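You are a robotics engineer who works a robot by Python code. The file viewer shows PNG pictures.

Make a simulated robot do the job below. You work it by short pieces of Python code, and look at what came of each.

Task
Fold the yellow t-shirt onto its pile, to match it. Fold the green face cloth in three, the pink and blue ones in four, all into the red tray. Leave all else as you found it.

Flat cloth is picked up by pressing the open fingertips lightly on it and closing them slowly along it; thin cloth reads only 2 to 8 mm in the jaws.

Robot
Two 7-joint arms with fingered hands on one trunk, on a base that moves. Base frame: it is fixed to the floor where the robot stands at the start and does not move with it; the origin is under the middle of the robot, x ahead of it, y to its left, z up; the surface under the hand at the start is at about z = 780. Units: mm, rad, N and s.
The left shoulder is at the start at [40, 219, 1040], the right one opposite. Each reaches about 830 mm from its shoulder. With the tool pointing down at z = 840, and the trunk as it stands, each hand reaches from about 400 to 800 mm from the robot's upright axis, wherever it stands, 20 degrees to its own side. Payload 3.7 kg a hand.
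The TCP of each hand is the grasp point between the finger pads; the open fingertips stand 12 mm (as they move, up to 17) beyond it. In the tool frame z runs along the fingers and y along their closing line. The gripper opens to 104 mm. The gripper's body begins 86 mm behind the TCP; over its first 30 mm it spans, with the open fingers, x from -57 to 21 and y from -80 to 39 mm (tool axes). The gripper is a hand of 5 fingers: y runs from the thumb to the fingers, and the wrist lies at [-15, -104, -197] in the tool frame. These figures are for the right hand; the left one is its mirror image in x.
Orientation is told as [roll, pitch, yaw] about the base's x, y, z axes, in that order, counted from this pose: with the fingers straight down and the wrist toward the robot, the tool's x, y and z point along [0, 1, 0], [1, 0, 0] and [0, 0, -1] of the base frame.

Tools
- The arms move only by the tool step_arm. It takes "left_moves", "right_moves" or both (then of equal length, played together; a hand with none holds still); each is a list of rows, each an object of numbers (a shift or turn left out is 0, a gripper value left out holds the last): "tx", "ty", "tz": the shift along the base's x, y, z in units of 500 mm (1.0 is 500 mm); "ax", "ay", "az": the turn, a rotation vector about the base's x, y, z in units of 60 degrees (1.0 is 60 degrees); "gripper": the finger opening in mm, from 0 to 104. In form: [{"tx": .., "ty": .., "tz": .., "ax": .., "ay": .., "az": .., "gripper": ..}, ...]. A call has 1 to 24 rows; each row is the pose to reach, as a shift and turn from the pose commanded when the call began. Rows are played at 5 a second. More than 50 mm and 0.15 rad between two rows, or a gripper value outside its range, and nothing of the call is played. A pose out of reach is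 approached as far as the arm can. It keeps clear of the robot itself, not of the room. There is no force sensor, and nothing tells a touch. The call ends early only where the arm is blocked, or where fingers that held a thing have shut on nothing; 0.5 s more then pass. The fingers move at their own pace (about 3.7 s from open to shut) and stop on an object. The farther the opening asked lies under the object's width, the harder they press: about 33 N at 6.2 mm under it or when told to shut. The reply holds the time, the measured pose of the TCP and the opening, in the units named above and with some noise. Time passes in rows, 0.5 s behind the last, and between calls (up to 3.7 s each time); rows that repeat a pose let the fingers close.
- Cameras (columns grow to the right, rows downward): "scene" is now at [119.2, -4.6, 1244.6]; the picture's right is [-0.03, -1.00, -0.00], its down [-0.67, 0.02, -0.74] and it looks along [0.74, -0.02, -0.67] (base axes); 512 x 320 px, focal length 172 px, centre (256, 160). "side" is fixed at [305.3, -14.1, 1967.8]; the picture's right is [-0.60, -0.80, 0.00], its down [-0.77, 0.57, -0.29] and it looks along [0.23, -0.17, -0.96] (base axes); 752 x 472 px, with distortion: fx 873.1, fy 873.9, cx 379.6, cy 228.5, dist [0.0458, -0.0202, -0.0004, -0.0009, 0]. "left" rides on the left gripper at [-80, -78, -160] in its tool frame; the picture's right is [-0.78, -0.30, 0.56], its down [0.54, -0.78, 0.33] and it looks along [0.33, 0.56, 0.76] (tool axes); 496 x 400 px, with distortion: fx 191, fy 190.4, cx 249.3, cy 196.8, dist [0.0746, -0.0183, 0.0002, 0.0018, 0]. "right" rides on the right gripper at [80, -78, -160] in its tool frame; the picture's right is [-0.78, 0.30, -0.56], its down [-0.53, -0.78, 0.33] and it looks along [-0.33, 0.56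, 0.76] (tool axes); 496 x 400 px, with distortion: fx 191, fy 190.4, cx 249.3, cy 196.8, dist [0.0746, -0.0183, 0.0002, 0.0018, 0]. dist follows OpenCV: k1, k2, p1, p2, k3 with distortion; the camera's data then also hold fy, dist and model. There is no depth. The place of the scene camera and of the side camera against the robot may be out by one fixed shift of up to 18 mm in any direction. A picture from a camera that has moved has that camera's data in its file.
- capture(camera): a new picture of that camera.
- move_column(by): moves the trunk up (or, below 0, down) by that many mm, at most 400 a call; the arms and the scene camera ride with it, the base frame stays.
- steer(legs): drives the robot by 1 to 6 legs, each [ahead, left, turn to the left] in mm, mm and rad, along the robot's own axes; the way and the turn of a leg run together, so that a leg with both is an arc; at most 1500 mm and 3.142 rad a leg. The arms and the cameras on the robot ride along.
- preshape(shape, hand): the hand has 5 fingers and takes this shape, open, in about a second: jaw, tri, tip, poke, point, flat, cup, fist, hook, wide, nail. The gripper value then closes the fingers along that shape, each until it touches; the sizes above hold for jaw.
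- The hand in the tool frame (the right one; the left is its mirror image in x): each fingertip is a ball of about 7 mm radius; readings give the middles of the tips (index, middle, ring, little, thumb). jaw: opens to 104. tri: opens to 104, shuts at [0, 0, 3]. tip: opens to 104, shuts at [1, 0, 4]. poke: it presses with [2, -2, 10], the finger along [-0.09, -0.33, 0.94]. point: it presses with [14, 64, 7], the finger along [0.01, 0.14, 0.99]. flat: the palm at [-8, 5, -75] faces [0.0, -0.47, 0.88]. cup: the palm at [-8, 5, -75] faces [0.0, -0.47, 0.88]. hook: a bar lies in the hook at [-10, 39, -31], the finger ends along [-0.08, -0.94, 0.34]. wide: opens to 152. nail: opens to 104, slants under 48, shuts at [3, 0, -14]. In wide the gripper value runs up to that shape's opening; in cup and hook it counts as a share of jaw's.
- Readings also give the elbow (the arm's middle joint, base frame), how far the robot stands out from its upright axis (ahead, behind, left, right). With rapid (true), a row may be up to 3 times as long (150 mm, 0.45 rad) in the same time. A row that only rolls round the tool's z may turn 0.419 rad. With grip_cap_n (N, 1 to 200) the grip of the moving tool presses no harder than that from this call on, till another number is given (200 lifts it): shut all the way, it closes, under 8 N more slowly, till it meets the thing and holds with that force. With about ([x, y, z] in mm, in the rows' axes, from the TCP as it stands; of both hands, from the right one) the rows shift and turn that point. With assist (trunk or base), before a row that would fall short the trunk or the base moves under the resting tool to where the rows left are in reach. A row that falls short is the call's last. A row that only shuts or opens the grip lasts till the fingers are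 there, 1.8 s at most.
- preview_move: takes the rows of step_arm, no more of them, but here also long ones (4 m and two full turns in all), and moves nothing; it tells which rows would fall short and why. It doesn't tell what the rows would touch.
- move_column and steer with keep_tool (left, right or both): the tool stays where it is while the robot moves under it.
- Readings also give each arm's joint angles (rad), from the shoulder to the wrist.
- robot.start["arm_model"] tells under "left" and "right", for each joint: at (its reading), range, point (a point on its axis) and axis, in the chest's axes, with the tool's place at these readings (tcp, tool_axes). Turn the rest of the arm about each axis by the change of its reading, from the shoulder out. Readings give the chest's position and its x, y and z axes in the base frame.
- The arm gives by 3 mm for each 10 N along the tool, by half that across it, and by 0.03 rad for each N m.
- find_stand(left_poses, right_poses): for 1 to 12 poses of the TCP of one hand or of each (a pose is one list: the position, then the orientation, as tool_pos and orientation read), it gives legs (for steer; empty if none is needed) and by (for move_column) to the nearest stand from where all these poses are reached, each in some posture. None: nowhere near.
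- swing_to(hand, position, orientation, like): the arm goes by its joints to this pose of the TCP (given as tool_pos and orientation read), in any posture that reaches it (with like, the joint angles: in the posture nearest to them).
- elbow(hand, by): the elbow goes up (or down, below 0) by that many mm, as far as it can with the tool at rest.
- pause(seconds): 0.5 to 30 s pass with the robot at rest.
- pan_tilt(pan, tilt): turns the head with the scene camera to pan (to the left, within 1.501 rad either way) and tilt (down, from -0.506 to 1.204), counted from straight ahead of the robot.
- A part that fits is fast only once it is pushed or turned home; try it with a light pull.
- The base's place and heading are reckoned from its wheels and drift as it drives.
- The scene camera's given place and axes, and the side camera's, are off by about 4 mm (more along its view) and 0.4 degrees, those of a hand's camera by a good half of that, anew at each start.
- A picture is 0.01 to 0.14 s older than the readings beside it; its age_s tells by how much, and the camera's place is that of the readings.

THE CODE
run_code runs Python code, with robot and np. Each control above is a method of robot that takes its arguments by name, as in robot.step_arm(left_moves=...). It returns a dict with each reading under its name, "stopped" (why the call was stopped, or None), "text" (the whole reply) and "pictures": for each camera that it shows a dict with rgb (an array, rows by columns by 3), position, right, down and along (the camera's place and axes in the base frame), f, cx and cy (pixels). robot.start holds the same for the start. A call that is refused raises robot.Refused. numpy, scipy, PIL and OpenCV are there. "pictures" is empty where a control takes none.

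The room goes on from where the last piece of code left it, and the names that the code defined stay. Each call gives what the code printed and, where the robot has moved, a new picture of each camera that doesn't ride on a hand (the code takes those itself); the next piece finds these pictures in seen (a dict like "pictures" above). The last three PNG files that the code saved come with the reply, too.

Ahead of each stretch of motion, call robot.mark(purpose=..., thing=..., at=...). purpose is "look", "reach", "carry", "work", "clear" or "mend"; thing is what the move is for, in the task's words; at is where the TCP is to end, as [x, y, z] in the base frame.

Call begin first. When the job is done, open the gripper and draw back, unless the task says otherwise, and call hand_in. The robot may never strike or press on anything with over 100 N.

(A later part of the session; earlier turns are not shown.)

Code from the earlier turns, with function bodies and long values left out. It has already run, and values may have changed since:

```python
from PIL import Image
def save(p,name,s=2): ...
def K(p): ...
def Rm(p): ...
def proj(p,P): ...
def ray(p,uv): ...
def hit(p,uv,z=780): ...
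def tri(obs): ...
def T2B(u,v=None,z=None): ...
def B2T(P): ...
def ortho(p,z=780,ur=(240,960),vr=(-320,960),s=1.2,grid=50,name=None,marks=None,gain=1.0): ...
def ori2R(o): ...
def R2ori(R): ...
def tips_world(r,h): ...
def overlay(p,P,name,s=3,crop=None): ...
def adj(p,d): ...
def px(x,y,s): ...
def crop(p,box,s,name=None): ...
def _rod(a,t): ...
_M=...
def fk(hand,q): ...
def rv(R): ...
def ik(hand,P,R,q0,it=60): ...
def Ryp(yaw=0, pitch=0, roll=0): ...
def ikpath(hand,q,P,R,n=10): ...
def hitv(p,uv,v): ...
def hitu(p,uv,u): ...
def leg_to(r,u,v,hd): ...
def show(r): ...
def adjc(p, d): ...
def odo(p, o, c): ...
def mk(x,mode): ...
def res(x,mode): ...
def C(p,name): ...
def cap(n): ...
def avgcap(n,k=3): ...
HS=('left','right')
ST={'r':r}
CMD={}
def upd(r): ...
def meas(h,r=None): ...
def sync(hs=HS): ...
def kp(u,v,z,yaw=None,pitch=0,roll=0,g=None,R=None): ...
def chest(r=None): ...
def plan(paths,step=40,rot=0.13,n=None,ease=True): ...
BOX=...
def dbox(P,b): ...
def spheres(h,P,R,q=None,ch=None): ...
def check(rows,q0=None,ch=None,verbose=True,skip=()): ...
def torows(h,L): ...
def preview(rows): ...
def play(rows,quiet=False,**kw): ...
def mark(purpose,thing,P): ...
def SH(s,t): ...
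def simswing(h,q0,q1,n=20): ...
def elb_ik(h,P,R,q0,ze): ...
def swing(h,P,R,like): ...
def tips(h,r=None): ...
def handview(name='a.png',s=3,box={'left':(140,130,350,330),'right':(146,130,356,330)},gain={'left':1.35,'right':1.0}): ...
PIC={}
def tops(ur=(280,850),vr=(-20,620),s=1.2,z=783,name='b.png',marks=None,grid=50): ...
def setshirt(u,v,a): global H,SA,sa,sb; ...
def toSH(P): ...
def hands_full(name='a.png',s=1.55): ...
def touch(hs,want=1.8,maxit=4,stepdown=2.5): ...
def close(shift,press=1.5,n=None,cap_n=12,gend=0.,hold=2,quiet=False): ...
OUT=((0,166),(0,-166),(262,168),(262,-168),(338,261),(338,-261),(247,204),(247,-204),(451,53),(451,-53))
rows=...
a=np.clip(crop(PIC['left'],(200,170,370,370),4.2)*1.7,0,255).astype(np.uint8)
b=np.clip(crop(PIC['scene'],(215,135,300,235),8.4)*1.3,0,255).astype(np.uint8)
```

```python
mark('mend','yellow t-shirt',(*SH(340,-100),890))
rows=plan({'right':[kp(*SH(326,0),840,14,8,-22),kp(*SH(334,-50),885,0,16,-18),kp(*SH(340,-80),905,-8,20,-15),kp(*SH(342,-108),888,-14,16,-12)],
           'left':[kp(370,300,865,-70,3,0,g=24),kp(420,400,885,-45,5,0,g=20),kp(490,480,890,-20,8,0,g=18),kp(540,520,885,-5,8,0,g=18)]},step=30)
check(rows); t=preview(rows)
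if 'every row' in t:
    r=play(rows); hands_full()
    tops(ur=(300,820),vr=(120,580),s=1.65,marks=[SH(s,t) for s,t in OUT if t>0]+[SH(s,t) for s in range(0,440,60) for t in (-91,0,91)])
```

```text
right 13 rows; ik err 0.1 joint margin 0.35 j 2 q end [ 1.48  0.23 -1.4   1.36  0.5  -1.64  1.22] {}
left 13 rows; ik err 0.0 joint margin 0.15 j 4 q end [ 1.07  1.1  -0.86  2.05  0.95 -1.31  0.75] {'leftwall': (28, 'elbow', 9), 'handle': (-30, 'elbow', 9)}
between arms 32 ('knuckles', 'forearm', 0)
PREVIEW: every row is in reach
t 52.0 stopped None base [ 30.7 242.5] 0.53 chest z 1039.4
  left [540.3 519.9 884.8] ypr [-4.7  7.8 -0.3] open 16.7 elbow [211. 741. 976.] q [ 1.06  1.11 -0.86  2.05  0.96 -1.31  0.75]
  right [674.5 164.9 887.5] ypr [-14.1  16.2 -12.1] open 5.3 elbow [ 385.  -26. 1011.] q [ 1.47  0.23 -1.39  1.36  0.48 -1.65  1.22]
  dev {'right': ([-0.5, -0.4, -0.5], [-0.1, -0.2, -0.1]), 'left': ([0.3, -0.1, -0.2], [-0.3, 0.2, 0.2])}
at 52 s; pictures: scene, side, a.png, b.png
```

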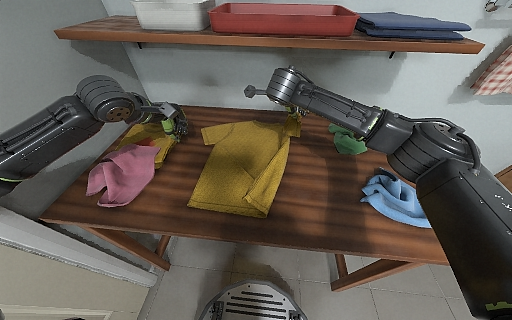

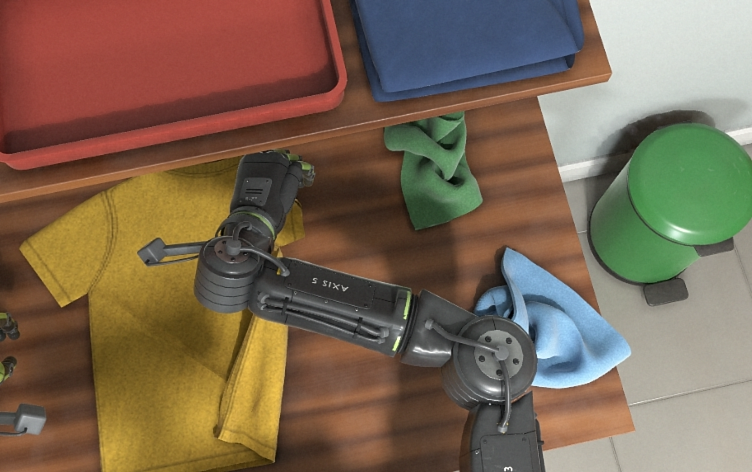

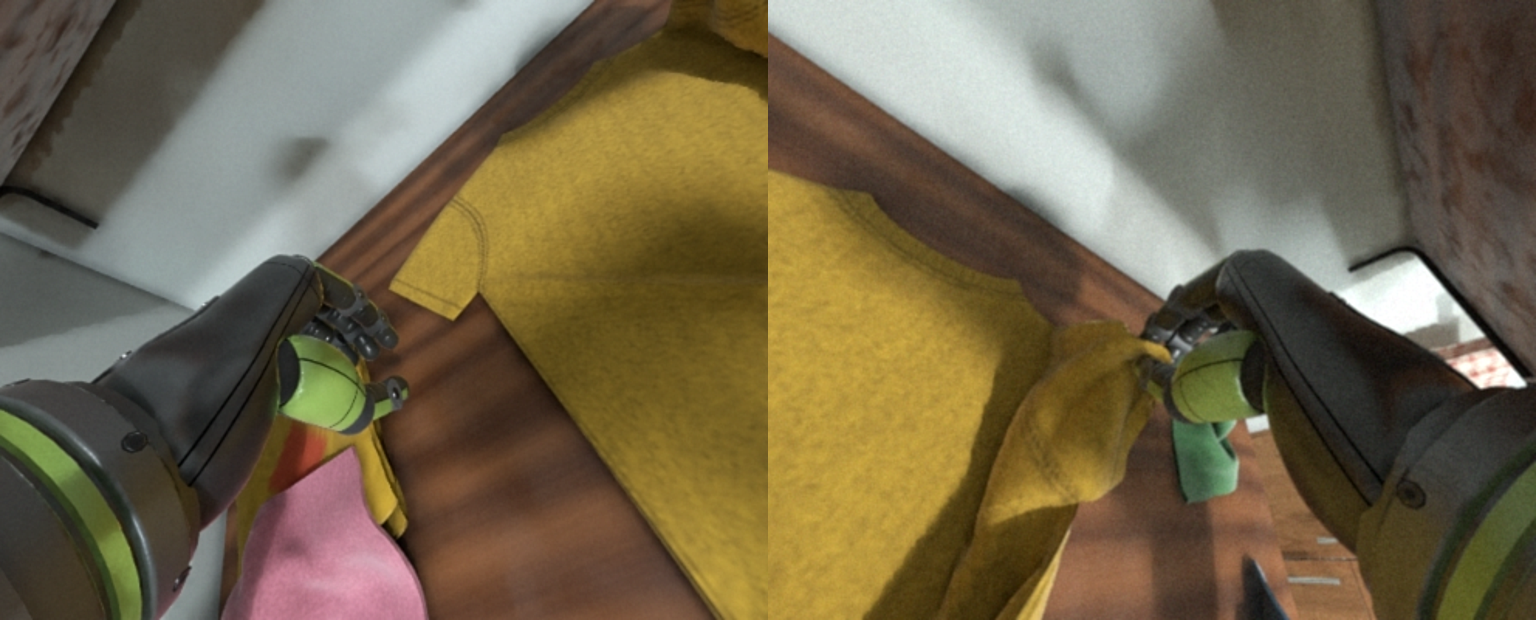

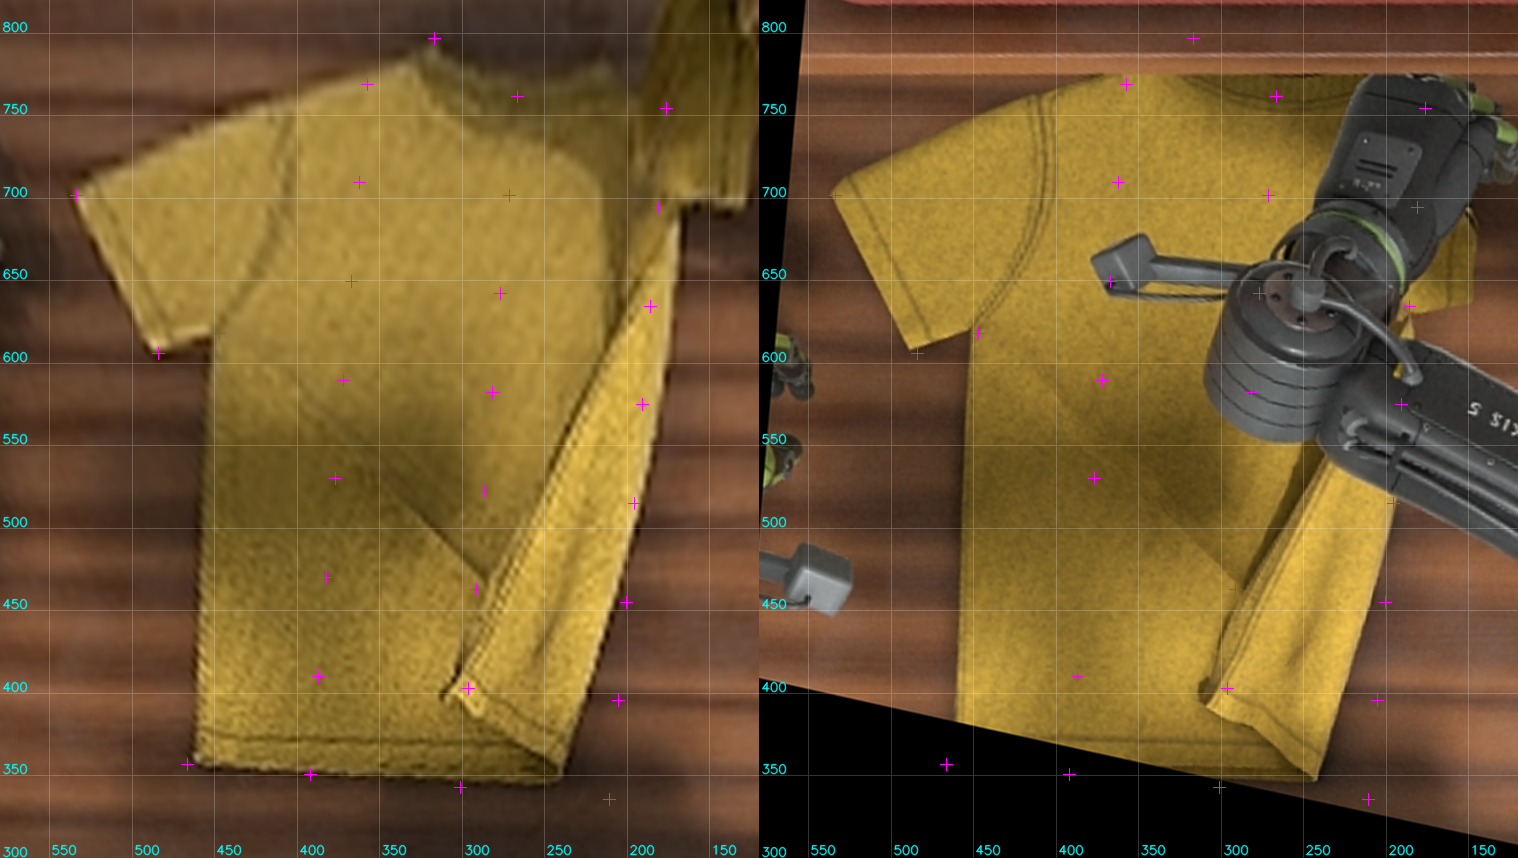

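```python
def check(rows,q0=None,ch=None,verbose=True,skip=()):
    cp,cR=ch or chest(); out={}; SS={}; mc=1e9
    for h,L in rows.items():
        q=np.array(q0[h] if q0 and h in q0 else ST['r'][h+'_joint angles']); worst={}; emax=0; marg=9; SS[h]=[]
        for i,(P,R,g) in enumerate(L):
            q,e,er=ik(h,cR.T@(P-cp),cR.T@R,q); emax=max(emax,e+er*100)
            mm=np.minimum(q-_M[h]['lo'],_M[h]['hi']-q)
            if mm.min()<marg: marg=mm.min(); jm=mm.argmin()+1
            S=spheres(h,P,R,q,(cp,cR)); SS[h].append(S)
            for c,rr,nm in S:
                for bn,b in BOX.items():
                    if bn in skip: continue
                    d=dbox(c,b)-rr
                    if d<worst.get(bn,(1e9,))[0]: worst[bn]=(round(float(d)),nm,i)
        out[h]=q; mc=min([mc]+[v[0] for v in worst.values()])
        if verbose: print(h,len(L),'rows; ik err',round(emax,1),'margin',round(marg,2),'j',jm,'q',q.round(2),'elbow',(cR@fk(h,q)[2][3]+cp).round(0),{k:v for k,v in worst.items() if v[0]<40})
    for h in HS:
        if h not in SS: SS[h]=[spheres(h,*CMD[h][:2],np.array(q0[h] if q0 and h in q0 else ST['r'][h+'_joint angles']),(cp,cR))]*len(next(iter(rows.values())))
    d=min((np.linalg.norm(a[0]-b[0])-a[1]-b[1],a[2],b[2],i) for i,(A,B) in enumerate(zip(SS['left'],SS['right'])) for a in A for b in B)
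    if verbose: print('between arms',round(d[0]),d[1:])
    out['clear']=mc; out['arms']=d[0]
    return out
def go(rows,minc=3,mina=-5,skip=(),**kw):
    c=check(rows,skip=skip)
    if c['clear']<minc or c['arms']<mina: raise RuntimeError('clearance too small, nothing moved')
    n=len(next(iter(rows.values()))); idx=np.unique(np.linspace(0,n-1,min(n,24)).round().astype(int))
    t=robot.preview_move(**{h+'_moves':torows(h,[L[i] for i in idx]) for h,L in rows.items()})['text']
    if 'every row' not in t: print(t[:600]); raise RuntimeError('out of reach, nothing moved')
    return play(rows,**kw)
mark('mend','yellow t-shirt',(405,292,800))
rows=plan({'left':[kp(500,440,880,-35,4,0),kp(440,340,860,-80,0,0),kp(404,292,822,-114,0,0,g=17)],
           'right':[kp(672,166,884),kp(668,168,880),kp(664,170,876)]},step=32)
r=go(rows,skip=('handle',))
PIC['left']=avgcap('left',3)
a=np.clip(crop(PIC['left'],(200,170,370,370),3.6)*1.7,0,255).astype(np.uint8)
b=ortho(PIC['left'],z=792,ur=(300,480),vr=(190,370),s=4,grid=20,gain=1.6,marks=B2T(tips_world(r,'left'))); Image.fromarray(np.hstack([a,b])).save('a.png')
```

```text
left 15 rows; ik err 0.0 margin 0.44 j 4 q [ 1.12  0.57 -1.05  1.85  1.74 -1.47 -0.81] elbow [323. 624. 927.] {}
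right 15 rows; ik err 0.0 margin 0.34 j 6 q [ 1.44  0.24 -1.4   1.4   0.47 -1.67  1.25] elbow [ 385.  -26. 1004.] {}
between arms 17 ('wrist', 'wrist', 14)
t 56.1 stopped None base [ 30.7 242.5] 0.53 chest z 1039.8
  left [403.6 291.1 821.9] ypr [-114.     0.2    0.1] open 16.0 elbow [320. 624. 930.] q [ 1.12  0.58 -1.06  1.86  1.75 -1.46 -0.81]
  right [663.8 169.5 876.1] ypr [-14.   16.  -12.1] open 5.3 elbow [ 384.  -27. 1004.] q [ 1.44  0.23 -1.39  1.4   0.47 -1.68  1.24]
  dev {'left': ([-0.4, -0.9, -0.1], [-0.3, -0.0, 0.0]), 'right': ([-0.2, -0.5, 0.1], [-0.1, 0.0, 0.0])}
at 56 s; pictures: scene, side, a.png
```

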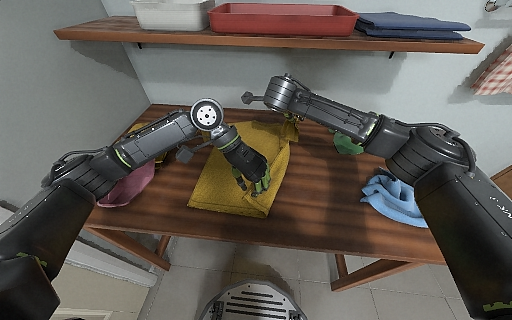

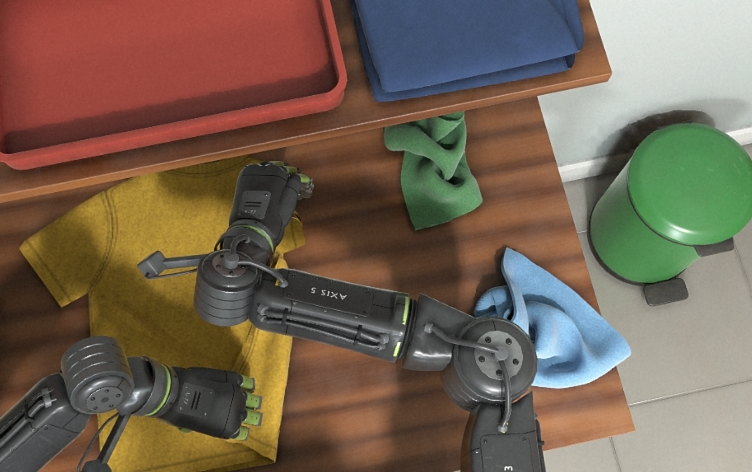

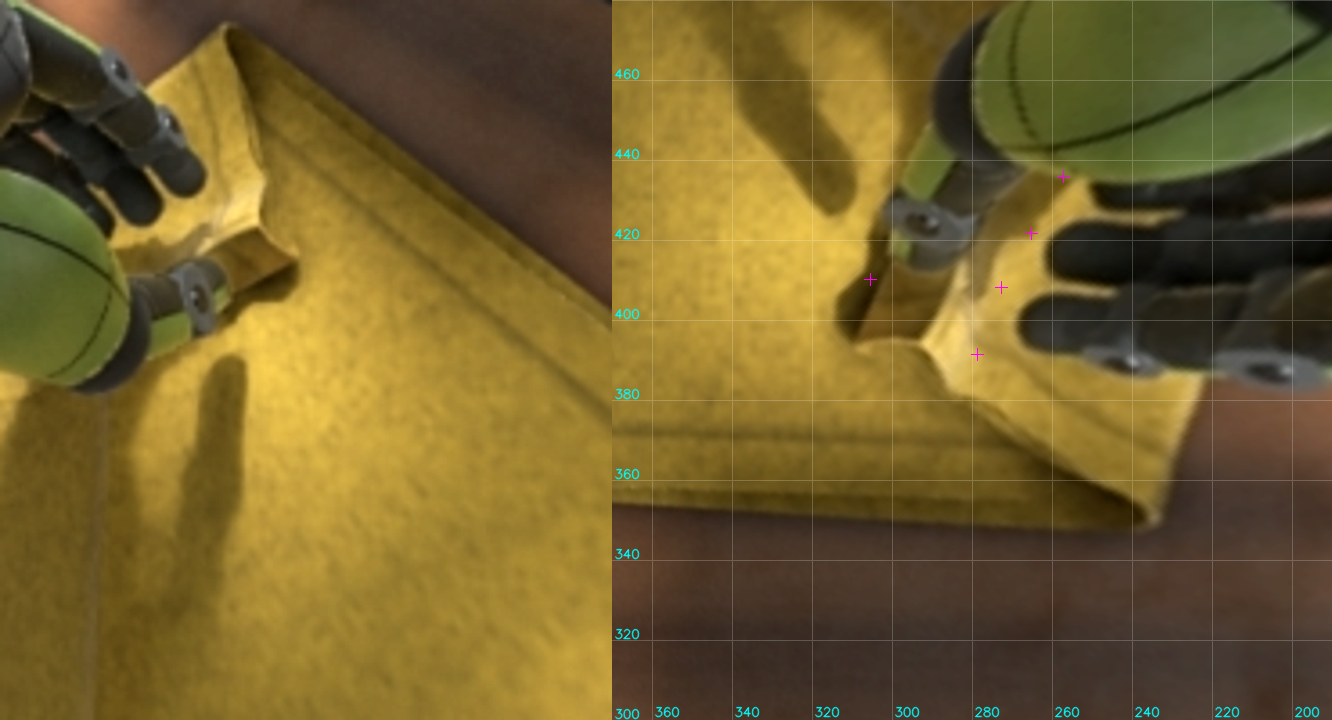

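```python
rows=plan({'left':[kp(408,296,806,g=20),kp(408,296,798)]},step=[12,5])
r=go(rows); handview('b.png',s=3.6)
r=close({'left':0},press=None,n=5)
handview(s=3.6)
```

```text
left 4 rows; ik err 0.1 margin 0.55 j 6 q [ 1.08  0.59 -1.08  1.83  1.72 -1.44 -0.86] elbow [317. 627. 919.] {}
between arms 20 ('wrist', 'wrist', 0)
t 57.3 stopped None base [ 30.7 242.5] 0.53 chest z 1039.8
  left [407.7 294.7 798.8] ypr [-113.8    0.3    0.1] open 19.0 elbow [315. 626. 920.] q [ 1.08  0.59 -1.08  1.84  1.72 -1.43 -0.86]
  right [663.8 169.5 876. ] ypr [-14.  16. -12.] open 5.3 elbow [ 384.  -27. 1004.] q [ 1.44  0.23 -1.39  1.4   0.47 -1.68  1.24]
  dev {'left': ([-0.3, -1.3, 0.8], [-0.3, 0.0, 0.2])}
t 60.1 stopped None base [ 30.7 242.5] 0.53 chest z 1039.7
  left [407.7 295.  798.3] ypr [-113.9    0.3    0.1] open 7.2 elbow [314. 626. 920.] q [ 1.08  0.59 -1.08  1.84  1.72 -1.43 -0.86]
  right [663.9 169.4 875.9] ypr [-14.  16. -12.] open 5.3 elbow [ 384.  -27. 1004.] q [ 1.44  0.23 -1.39  1.4   0.47 -1.68  1.24]
  dev {'left': ([-0.3, -1.0, 0.3], [-0.3, 0.0, 0.1])}
left opening 7.2 [[-6.5, 9.6, 3.6], [11.0, 9.9, 2.8], [27.7, 6.1, -0.1], [43.5, 7.8, -12.7], [0.1, -4.0, -0.5]]
at 60 s; pictures: scene, side, b.png, a.png
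```

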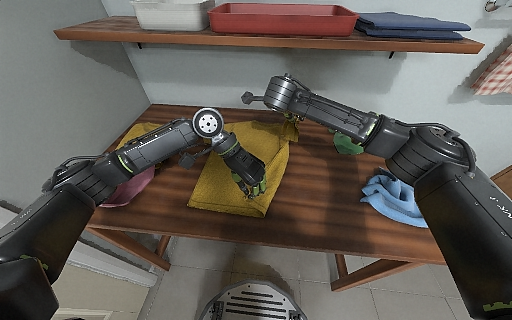

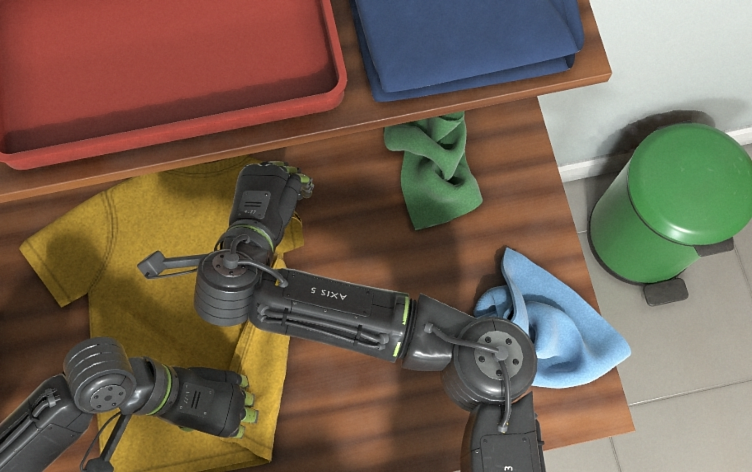

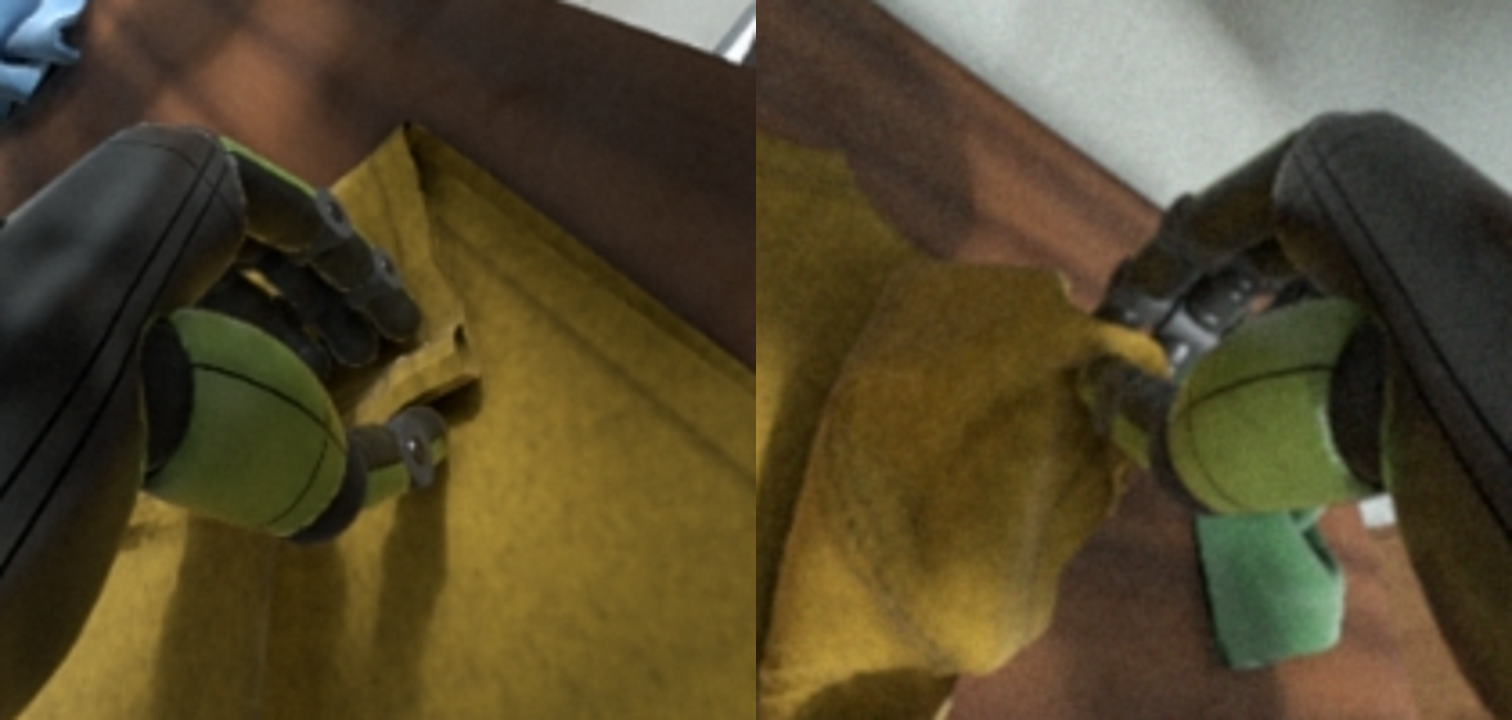

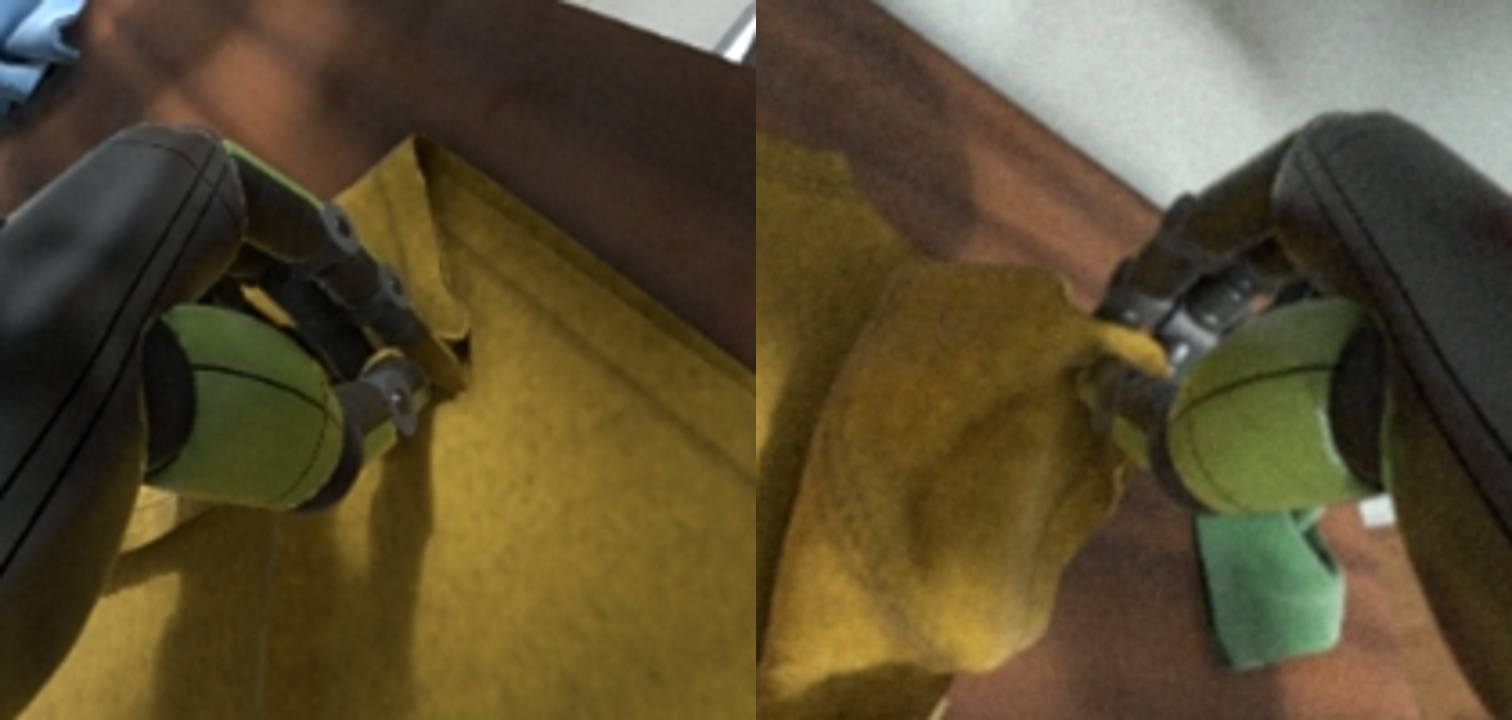

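```python
setshirt(347,295,-3.9)
print(toSH(CMD['right'][0]),toSH(CMD['left'][0]))
rows=plan({'left':[kp(*SH(48,-20),822,-108,0,0),kp(*SH(24,-65),838,-100,-8,0),kp(*SH(12,-108),834,-95,-14,0)],
           'right':[kp(*SH(324,-112),876),kp(*SH(322,-114),874),kp(*SH(320,-118),872)]},step=20)
r=go(rows); hands_full()
def shirtview(**k): tops(ur=(300,820),vr=(120,580),s=1.65,marks=[SH(s,t) for s,t in OUT if t>0]+[SH(s,t) for s in range(0,440,60) for t in (-91,0,91)],**k)
shirtview()
```

```text
[ 324.77 -103.15] [60.79  5.15]
left 7 rows; ik err 0.0 margin 0.51 j 4 q [ 1.3   0.22 -1.26  1.95  1.41 -1.49 -0.01] elbow [374. 518. 961.] {}
right 7 rows; ik err 0.1 margin 0.33 j 6 q [ 1.43  0.28 -1.39  1.46  0.47 -1.68  1.25] elbow [ 382.  -41. 1000.] {}
between arms 1 ('wrist', 'wrist', 5)
t 62.0 stopped None base [ 30.7 242.5] 0.53 chest z 1039.7
  left [351.  186.1 833.8] ypr [-94.9 -14.1   0.2] open 7.2 elbow [372. 517. 960.] q [ 1.29  0.22 -1.25  1.96  1.4  -1.5   0.  ]
  right [657.9 154.2 871.7] ypr [-14.  16. -12.] open 5.3 elbow [ 381.  -44. 1004.] q [ 1.44  0.28 -1.41  1.47  0.48 -1.68  1.26]
  dev {'left': ([-0.6, -0.3, -0.2], [0.1, -0.2, 0.0]), 'right': ([-0.4, -1.3, -0.3], [0.0, 0.0, 0.0])}
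at 62 s; pictures: scene, side, a.png, b.png
```

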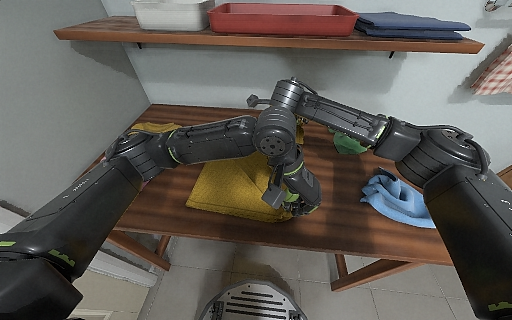

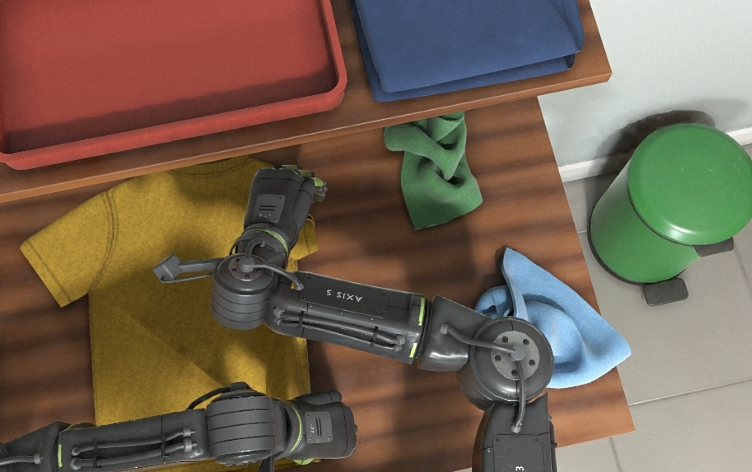

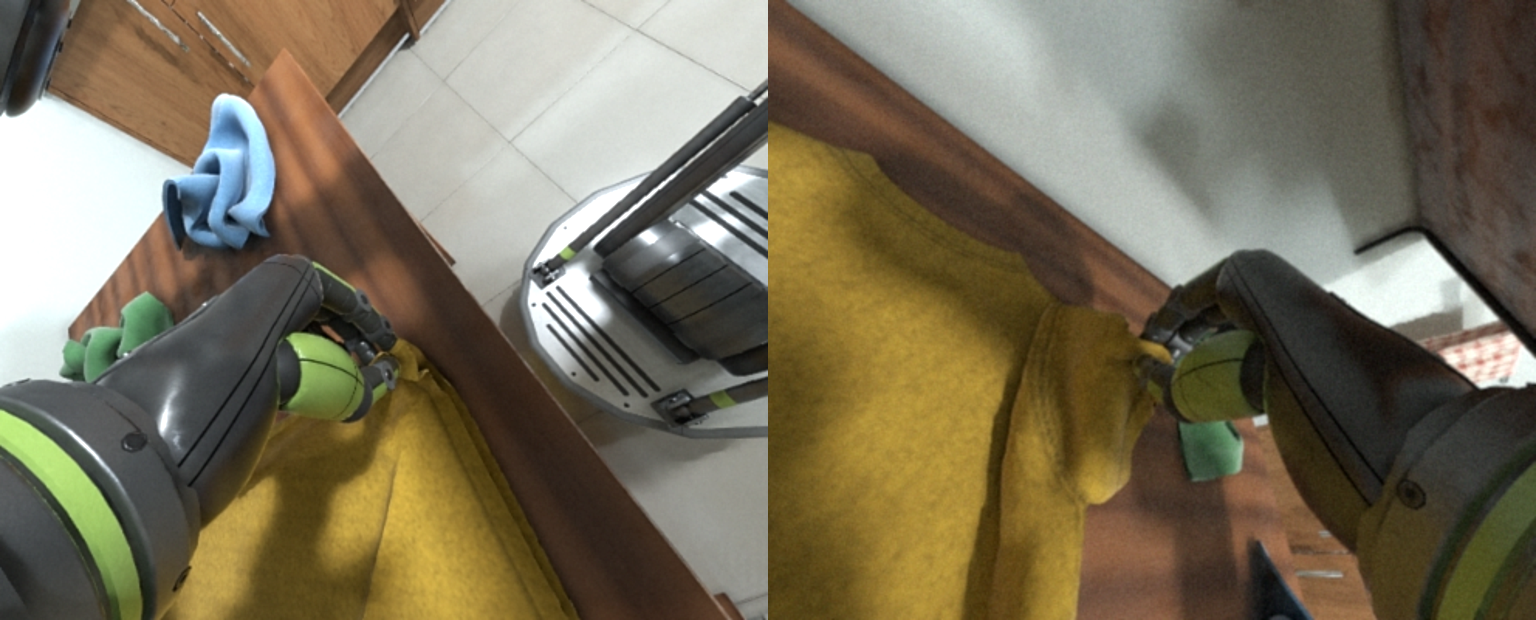

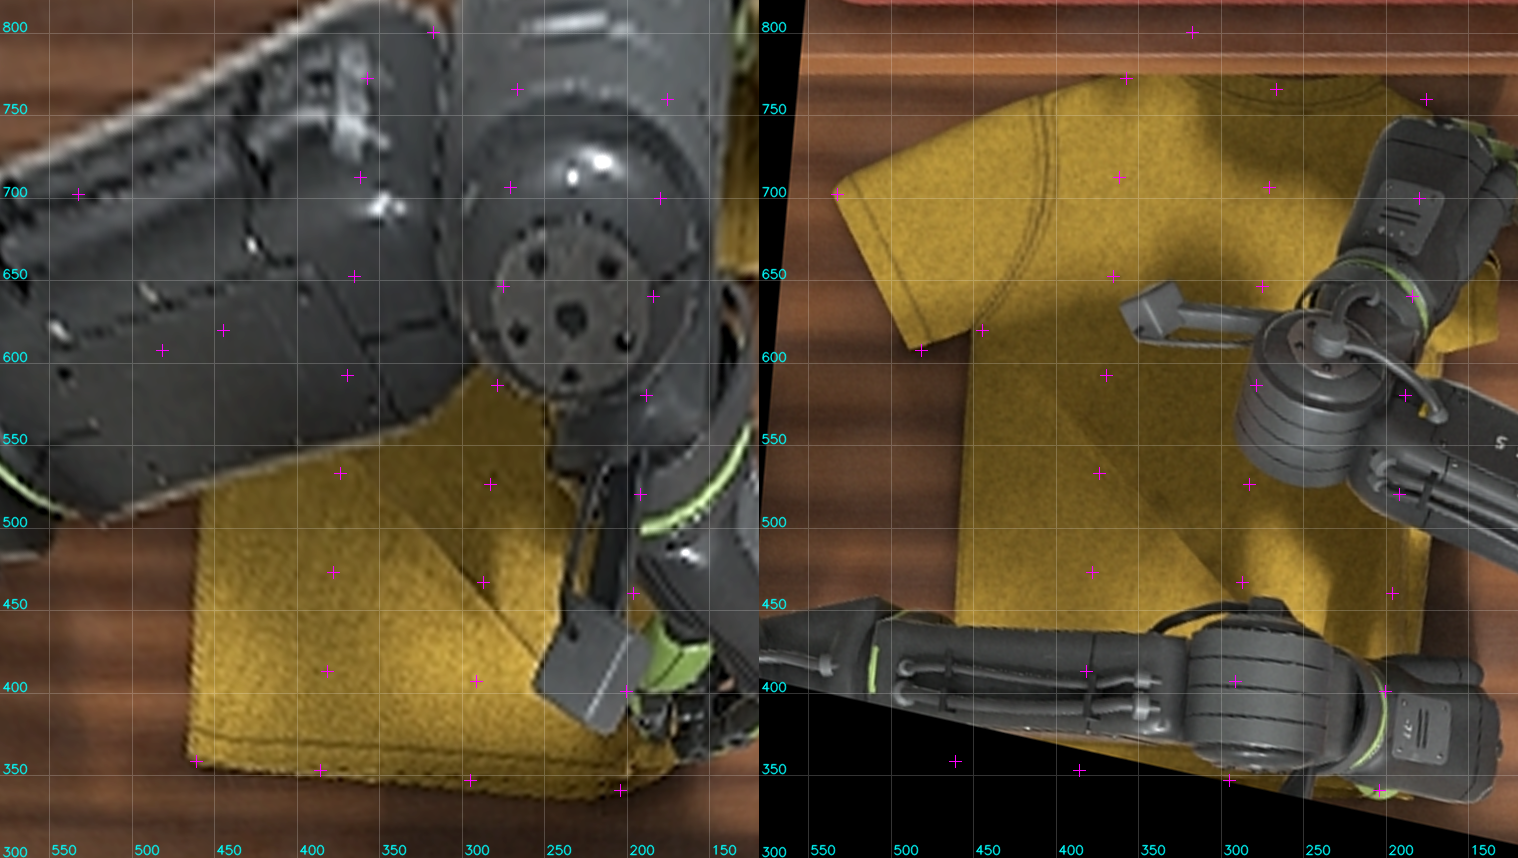

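```python
setshirt(343,300,-4.6)
mark('work','yellow t-shirt',(*SH(326,2),806))
rows=plan({'right':[kp(*SH(324,-88),872,-8,12,-14),kp(*SH(326,-50),848,4,6,-16),kp(*SH(327,-16),820,14,2,-18),kp(*SH(327,0),806,18,0,-18)],
           'left':[kp(*SH(13,-90),836,-90,0,0),kp(*SH(13,-68),822,-88,10,0),kp(*SH(14,-52),810,-88,14,0),kp(*SH(14,-46),805,-88,15,0)]},step=16)
r=go(rows); hands_full(); shirtview()
```

```text
right 9 rows; ik err 0.0 margin 0.36 j 6 q [ 1.41  0.01 -1.44  1.05  0.72 -1.3   0.69] elbow [387.  45. 993.] {}
left 9 rows; ik err 0.1 margin 0.29 j 4 q [ 0.87  0.75 -1.04  2.23  1.42 -0.99 -0.3 ] elbow [262. 670. 890.] {}
between arms 15 ('wrist', 'wrist', 0)
t 64.5 stopped None base [ 30.7 242.5] 0.53 chest z 1039.6
  left [353.4 252.6 804.3] ypr [-87.9  15.1  -0.1] open 7.2 elbow [260. 668. 890.] q [ 0.86  0.75 -1.03  2.23  1.42 -1.   -0.3 ]
  right [668.6 273.6 806.2] ypr [ 17.8  -0.  -18. ] open 5.3 elbow [385.  44. 992.] q [ 1.41  0.01 -1.43  1.05  0.71 -1.31  0.69]
  dev {'right': ([-0.3, -0.2, 0.2], [-0.0, -0.0, -0.2]), 'left': ([0.1, -0.4, -0.7], [-0.1, 0.1, 0.1])}
at 65 s; pictures: scene, side, a.png, b.png
```

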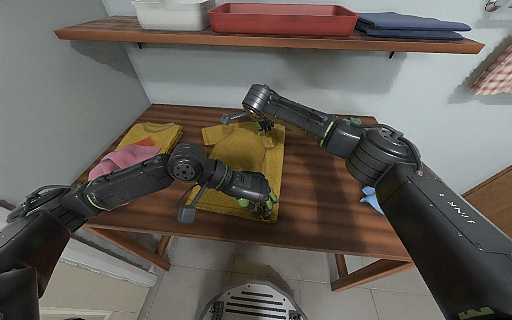

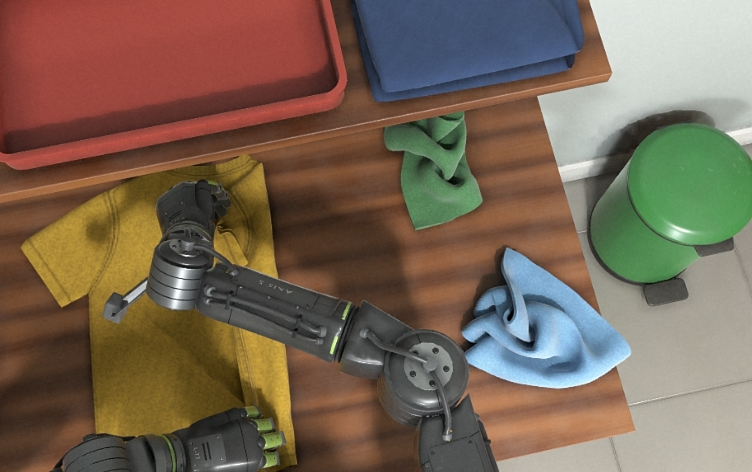

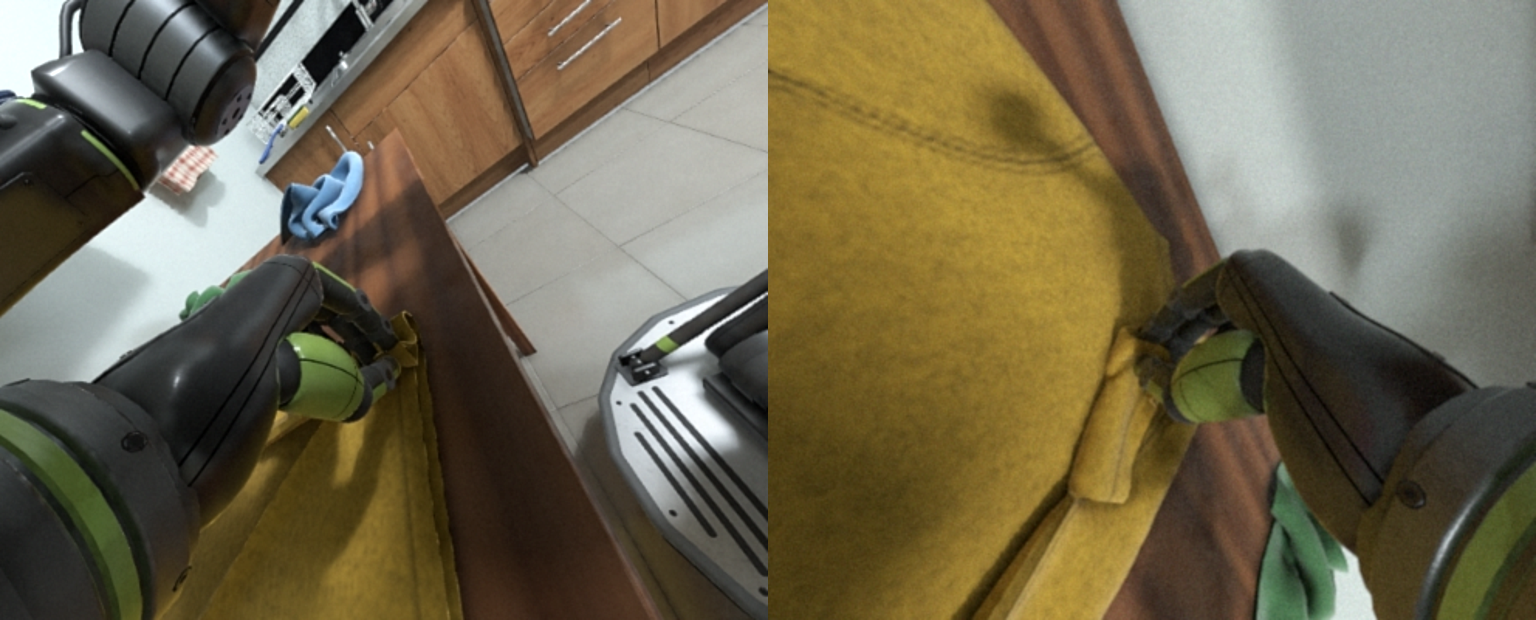

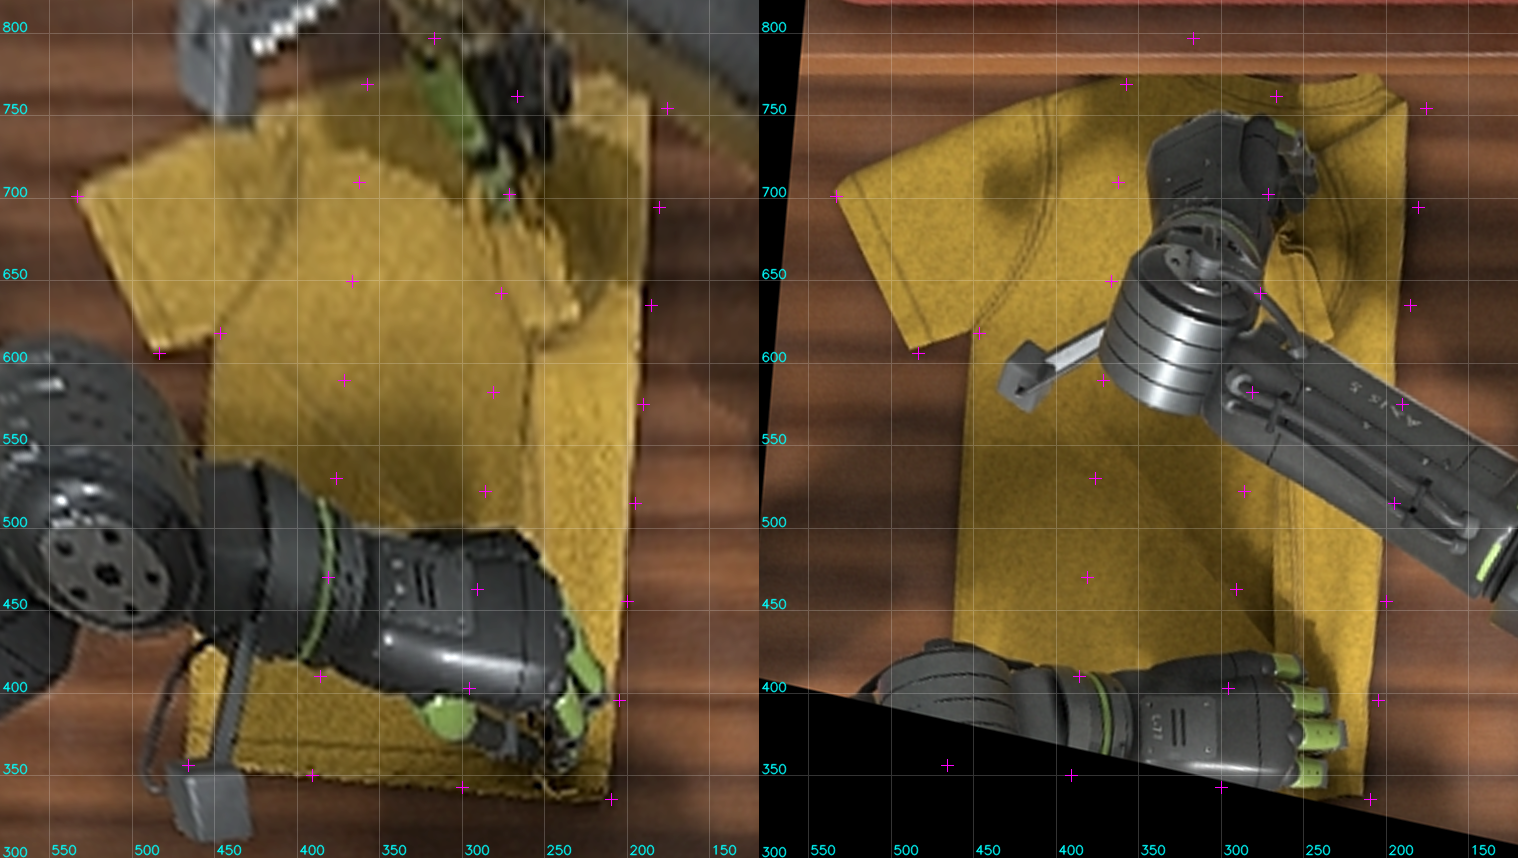

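```python
mark('clear','yellow t-shirt',(*SH(325,10),850))
rows=plan({'right':[kp(*SH(327,2),808,18,0,-16,g=20),kp(*SH(324,10),828,20,2,-10,g=24),kp(600,270,880,35,5,-5,g=20)],
           'left':[kp(*SH(14,-45),807,-88,13,0,g=20),kp(*SH(14,-40),830,-86,8,0,g=24),kp(390,330,880,-65,6,0,g=20)]},step=[10,20,30])
r=go(rows)
mark('reach','yellow t-shirt',(690,520,792))
rows=plan({'left':[kp(500,440,885,-25,8,0),kp(620,500,860,10,4,0),kp(680,515,822,26,0,0,g=18)],
           'right':[kp(520,260,890,55,3,0),kp(430,330,875,75,0,0),kp(374,440,825,86,0,0,g=18)]},step=35)
check(rows); preview(rows); shirtview()
```

```text
right 8 rows; ik err 0.0 margin 0.41 j 2 q [ 1.4   0.33 -1.25  1.56  0.94 -1.25  0.58] elbow [377. -55. 996.] {'shelf': (39, 'wrist', 5)}
left 8 rows; ik err 0.0 margin 0.19 j 4 q [ 1.08  0.9  -0.9   2.32  1.4  -1.23  0.17] elbow [261. 704. 951.] {}
between arms 36 ('knuckles', 'cam', 7)
t 66.8 stopped None base [ 30.7 242.5] 0.53 chest z 1039.4
  left [389.3 330.5 879.4] ypr [-64.9   6.2  -0.4] open 19.8 elbow [256. 704. 952.] q [ 1.07  0.91 -0.89  2.32  1.41 -1.23  0.16]
  right [600.  269.3 879.7] ypr [35.1  4.8 -5. ] open 22.0 elbow [377. -57. 997.] q [ 1.41  0.32 -1.25  1.57  0.94 -1.26  0.58]
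  dev {'right': ([0.0, -0.7, -0.3], [-0.1, 0.2, 0.1]), 'left': ([-0.7, 0.5, -0.6], [-0.3, 0.3, 0.1])}
left 14 rows; ik err 0.0 margin 0.2 j 4 q [ 1.21  0.57 -0.99  1.31  0.62 -1.48  0.99] elbow [332. 625. 951.] {'shelf': (26, 'wrist', 13), 'handle': (5, 'elbow', 3)}
right 14 rows; ik err 0.0 margin 0.4 j 2 q [ 1.3   0.   -1.36  1.69  1.23 -1.16  0.14] elbow [381.  48. 960.] {}
between arms 46 ('knuckles', 'cam', 0)
PREVIEW: every row is in reach
at 67 s; pictures: scene, side, b.png
```

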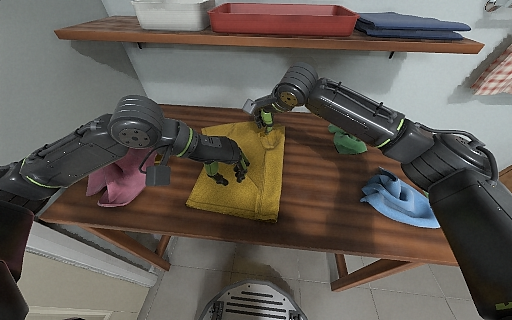

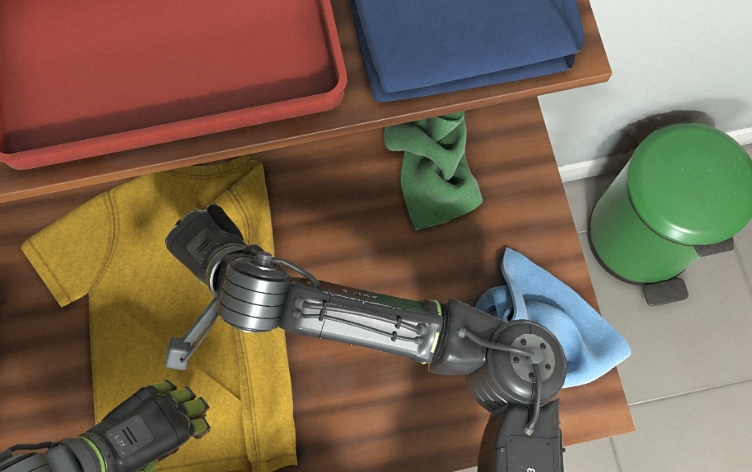

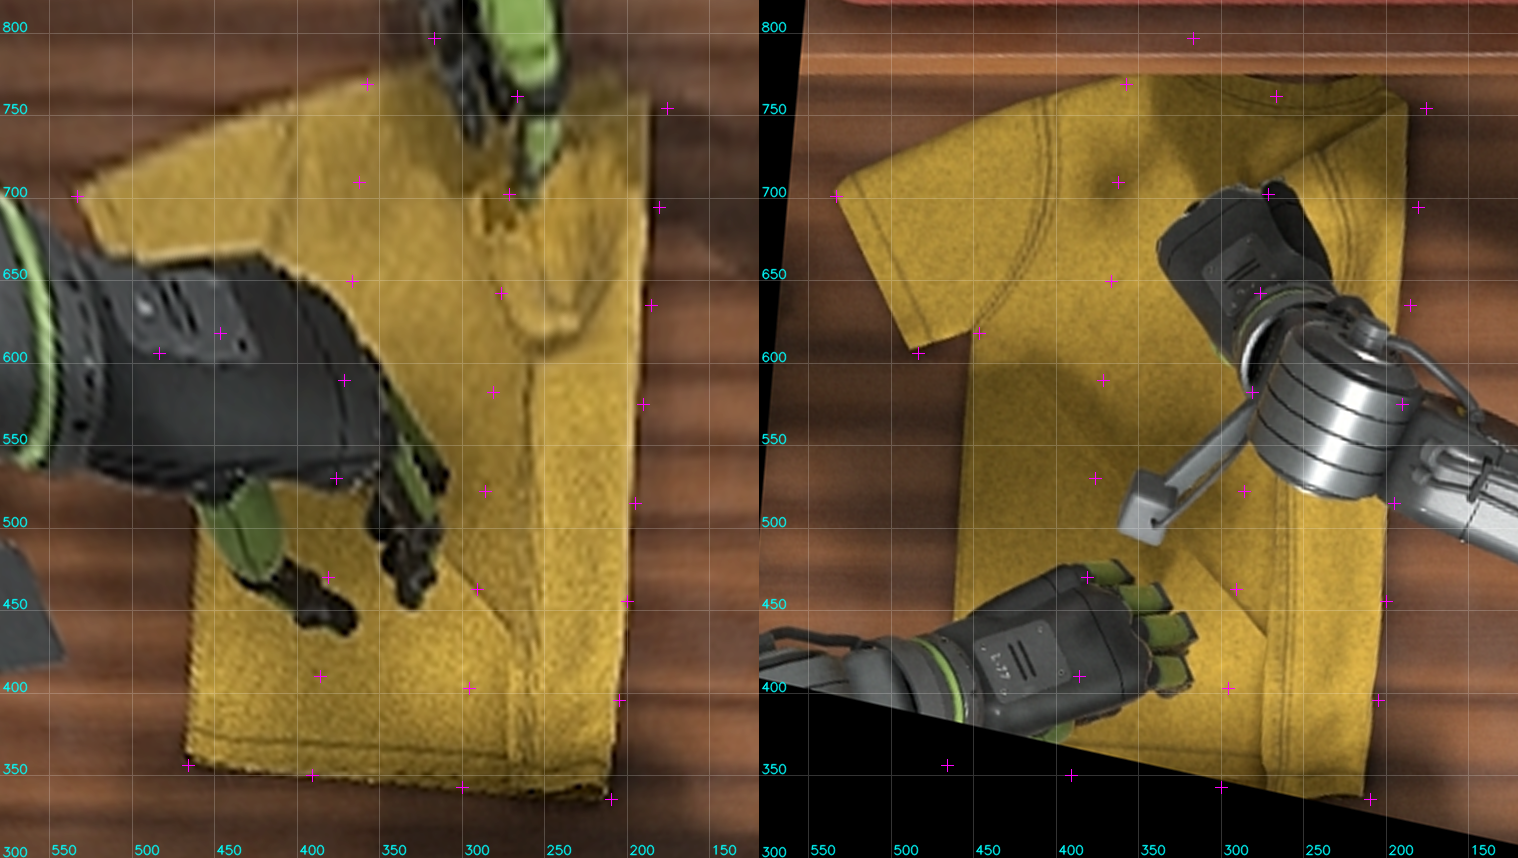

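```python
gL=np.array([705,513.]); gR=np.array([370.5,455.5])
rows=plan({'left':[kp(510,400,885,-30,8,0),kp(630,485,850,8,6,0),kp(698,510,812,24,0,0,g=18),kp(*gL,802)],
           'right':[kp(545,215,890,52,3,0),kp(430,300,870,75,0,0),kp(374,445,815,87,0,0,g=18),kp(*gR,802)]},step=[40,40,32,8])
r=go(rows)
def closeups(name='b.png',z=783,half=70,s=5):
    ims=[]
    for h in HS:
        PIC[h]=avgcap(h,2); c=np.round(CMD[h][0][:2]/10)*10
        ims.append(ortho(PIC[h],z=z,ur=(c[0]-half,c[0]+half),vr=(c[1]-half,c[1]+half),s=s,grid=20,gain=1.5 if h=='left' else 1.1,marks=B2T(tips_world(ST['r'],h))))
    Image.fromarray(np.hstack(ims)).save(name)
closeups(); handview(s=3.6)
```

```text
left 18 rows; ik err 0.1 margin 0.23 j 4 q [ 1.21  0.51 -1.    1.15  0.61 -1.37  0.91] elbow [341. 606. 949.] {'shelf': (27, 'wrist', 15)}
right 18 rows; ik err 0.1 margin 0.36 j 2 q [ 1.27 -0.04 -1.4   1.63  1.2  -1.12  0.12] elbow [376.  61. 949.] {}
between arms 40 ('forearm', 'knuckles', 17)
t 71.5 stopped None base [ 30.7 242.5] 0.53 chest z 1039.4
  left [704.6 511.7 802.7] ypr [24.   0.2  0.1] open 18.2 elbow [340. 606. 951.] q [ 1.22  0.51 -1.01  1.16  0.61 -1.38  0.92]
  right [370.2 455.2 802. ] ypr [86.9  0.1  0. ] open 19.4 elbow [380.  57. 965.] q [ 1.32 -0.03 -1.45  1.64  1.24 -1.06  0.15]
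  dev {'left': ([-0.4, -1.3, 0.7], [0.2, -0.1, 0.0]), 'right': ([-0.3, -0.3, 0.0], [0.1, -0.0, -0.1])}
at 72 s; pictures: scene, side, b.png, a.png
```

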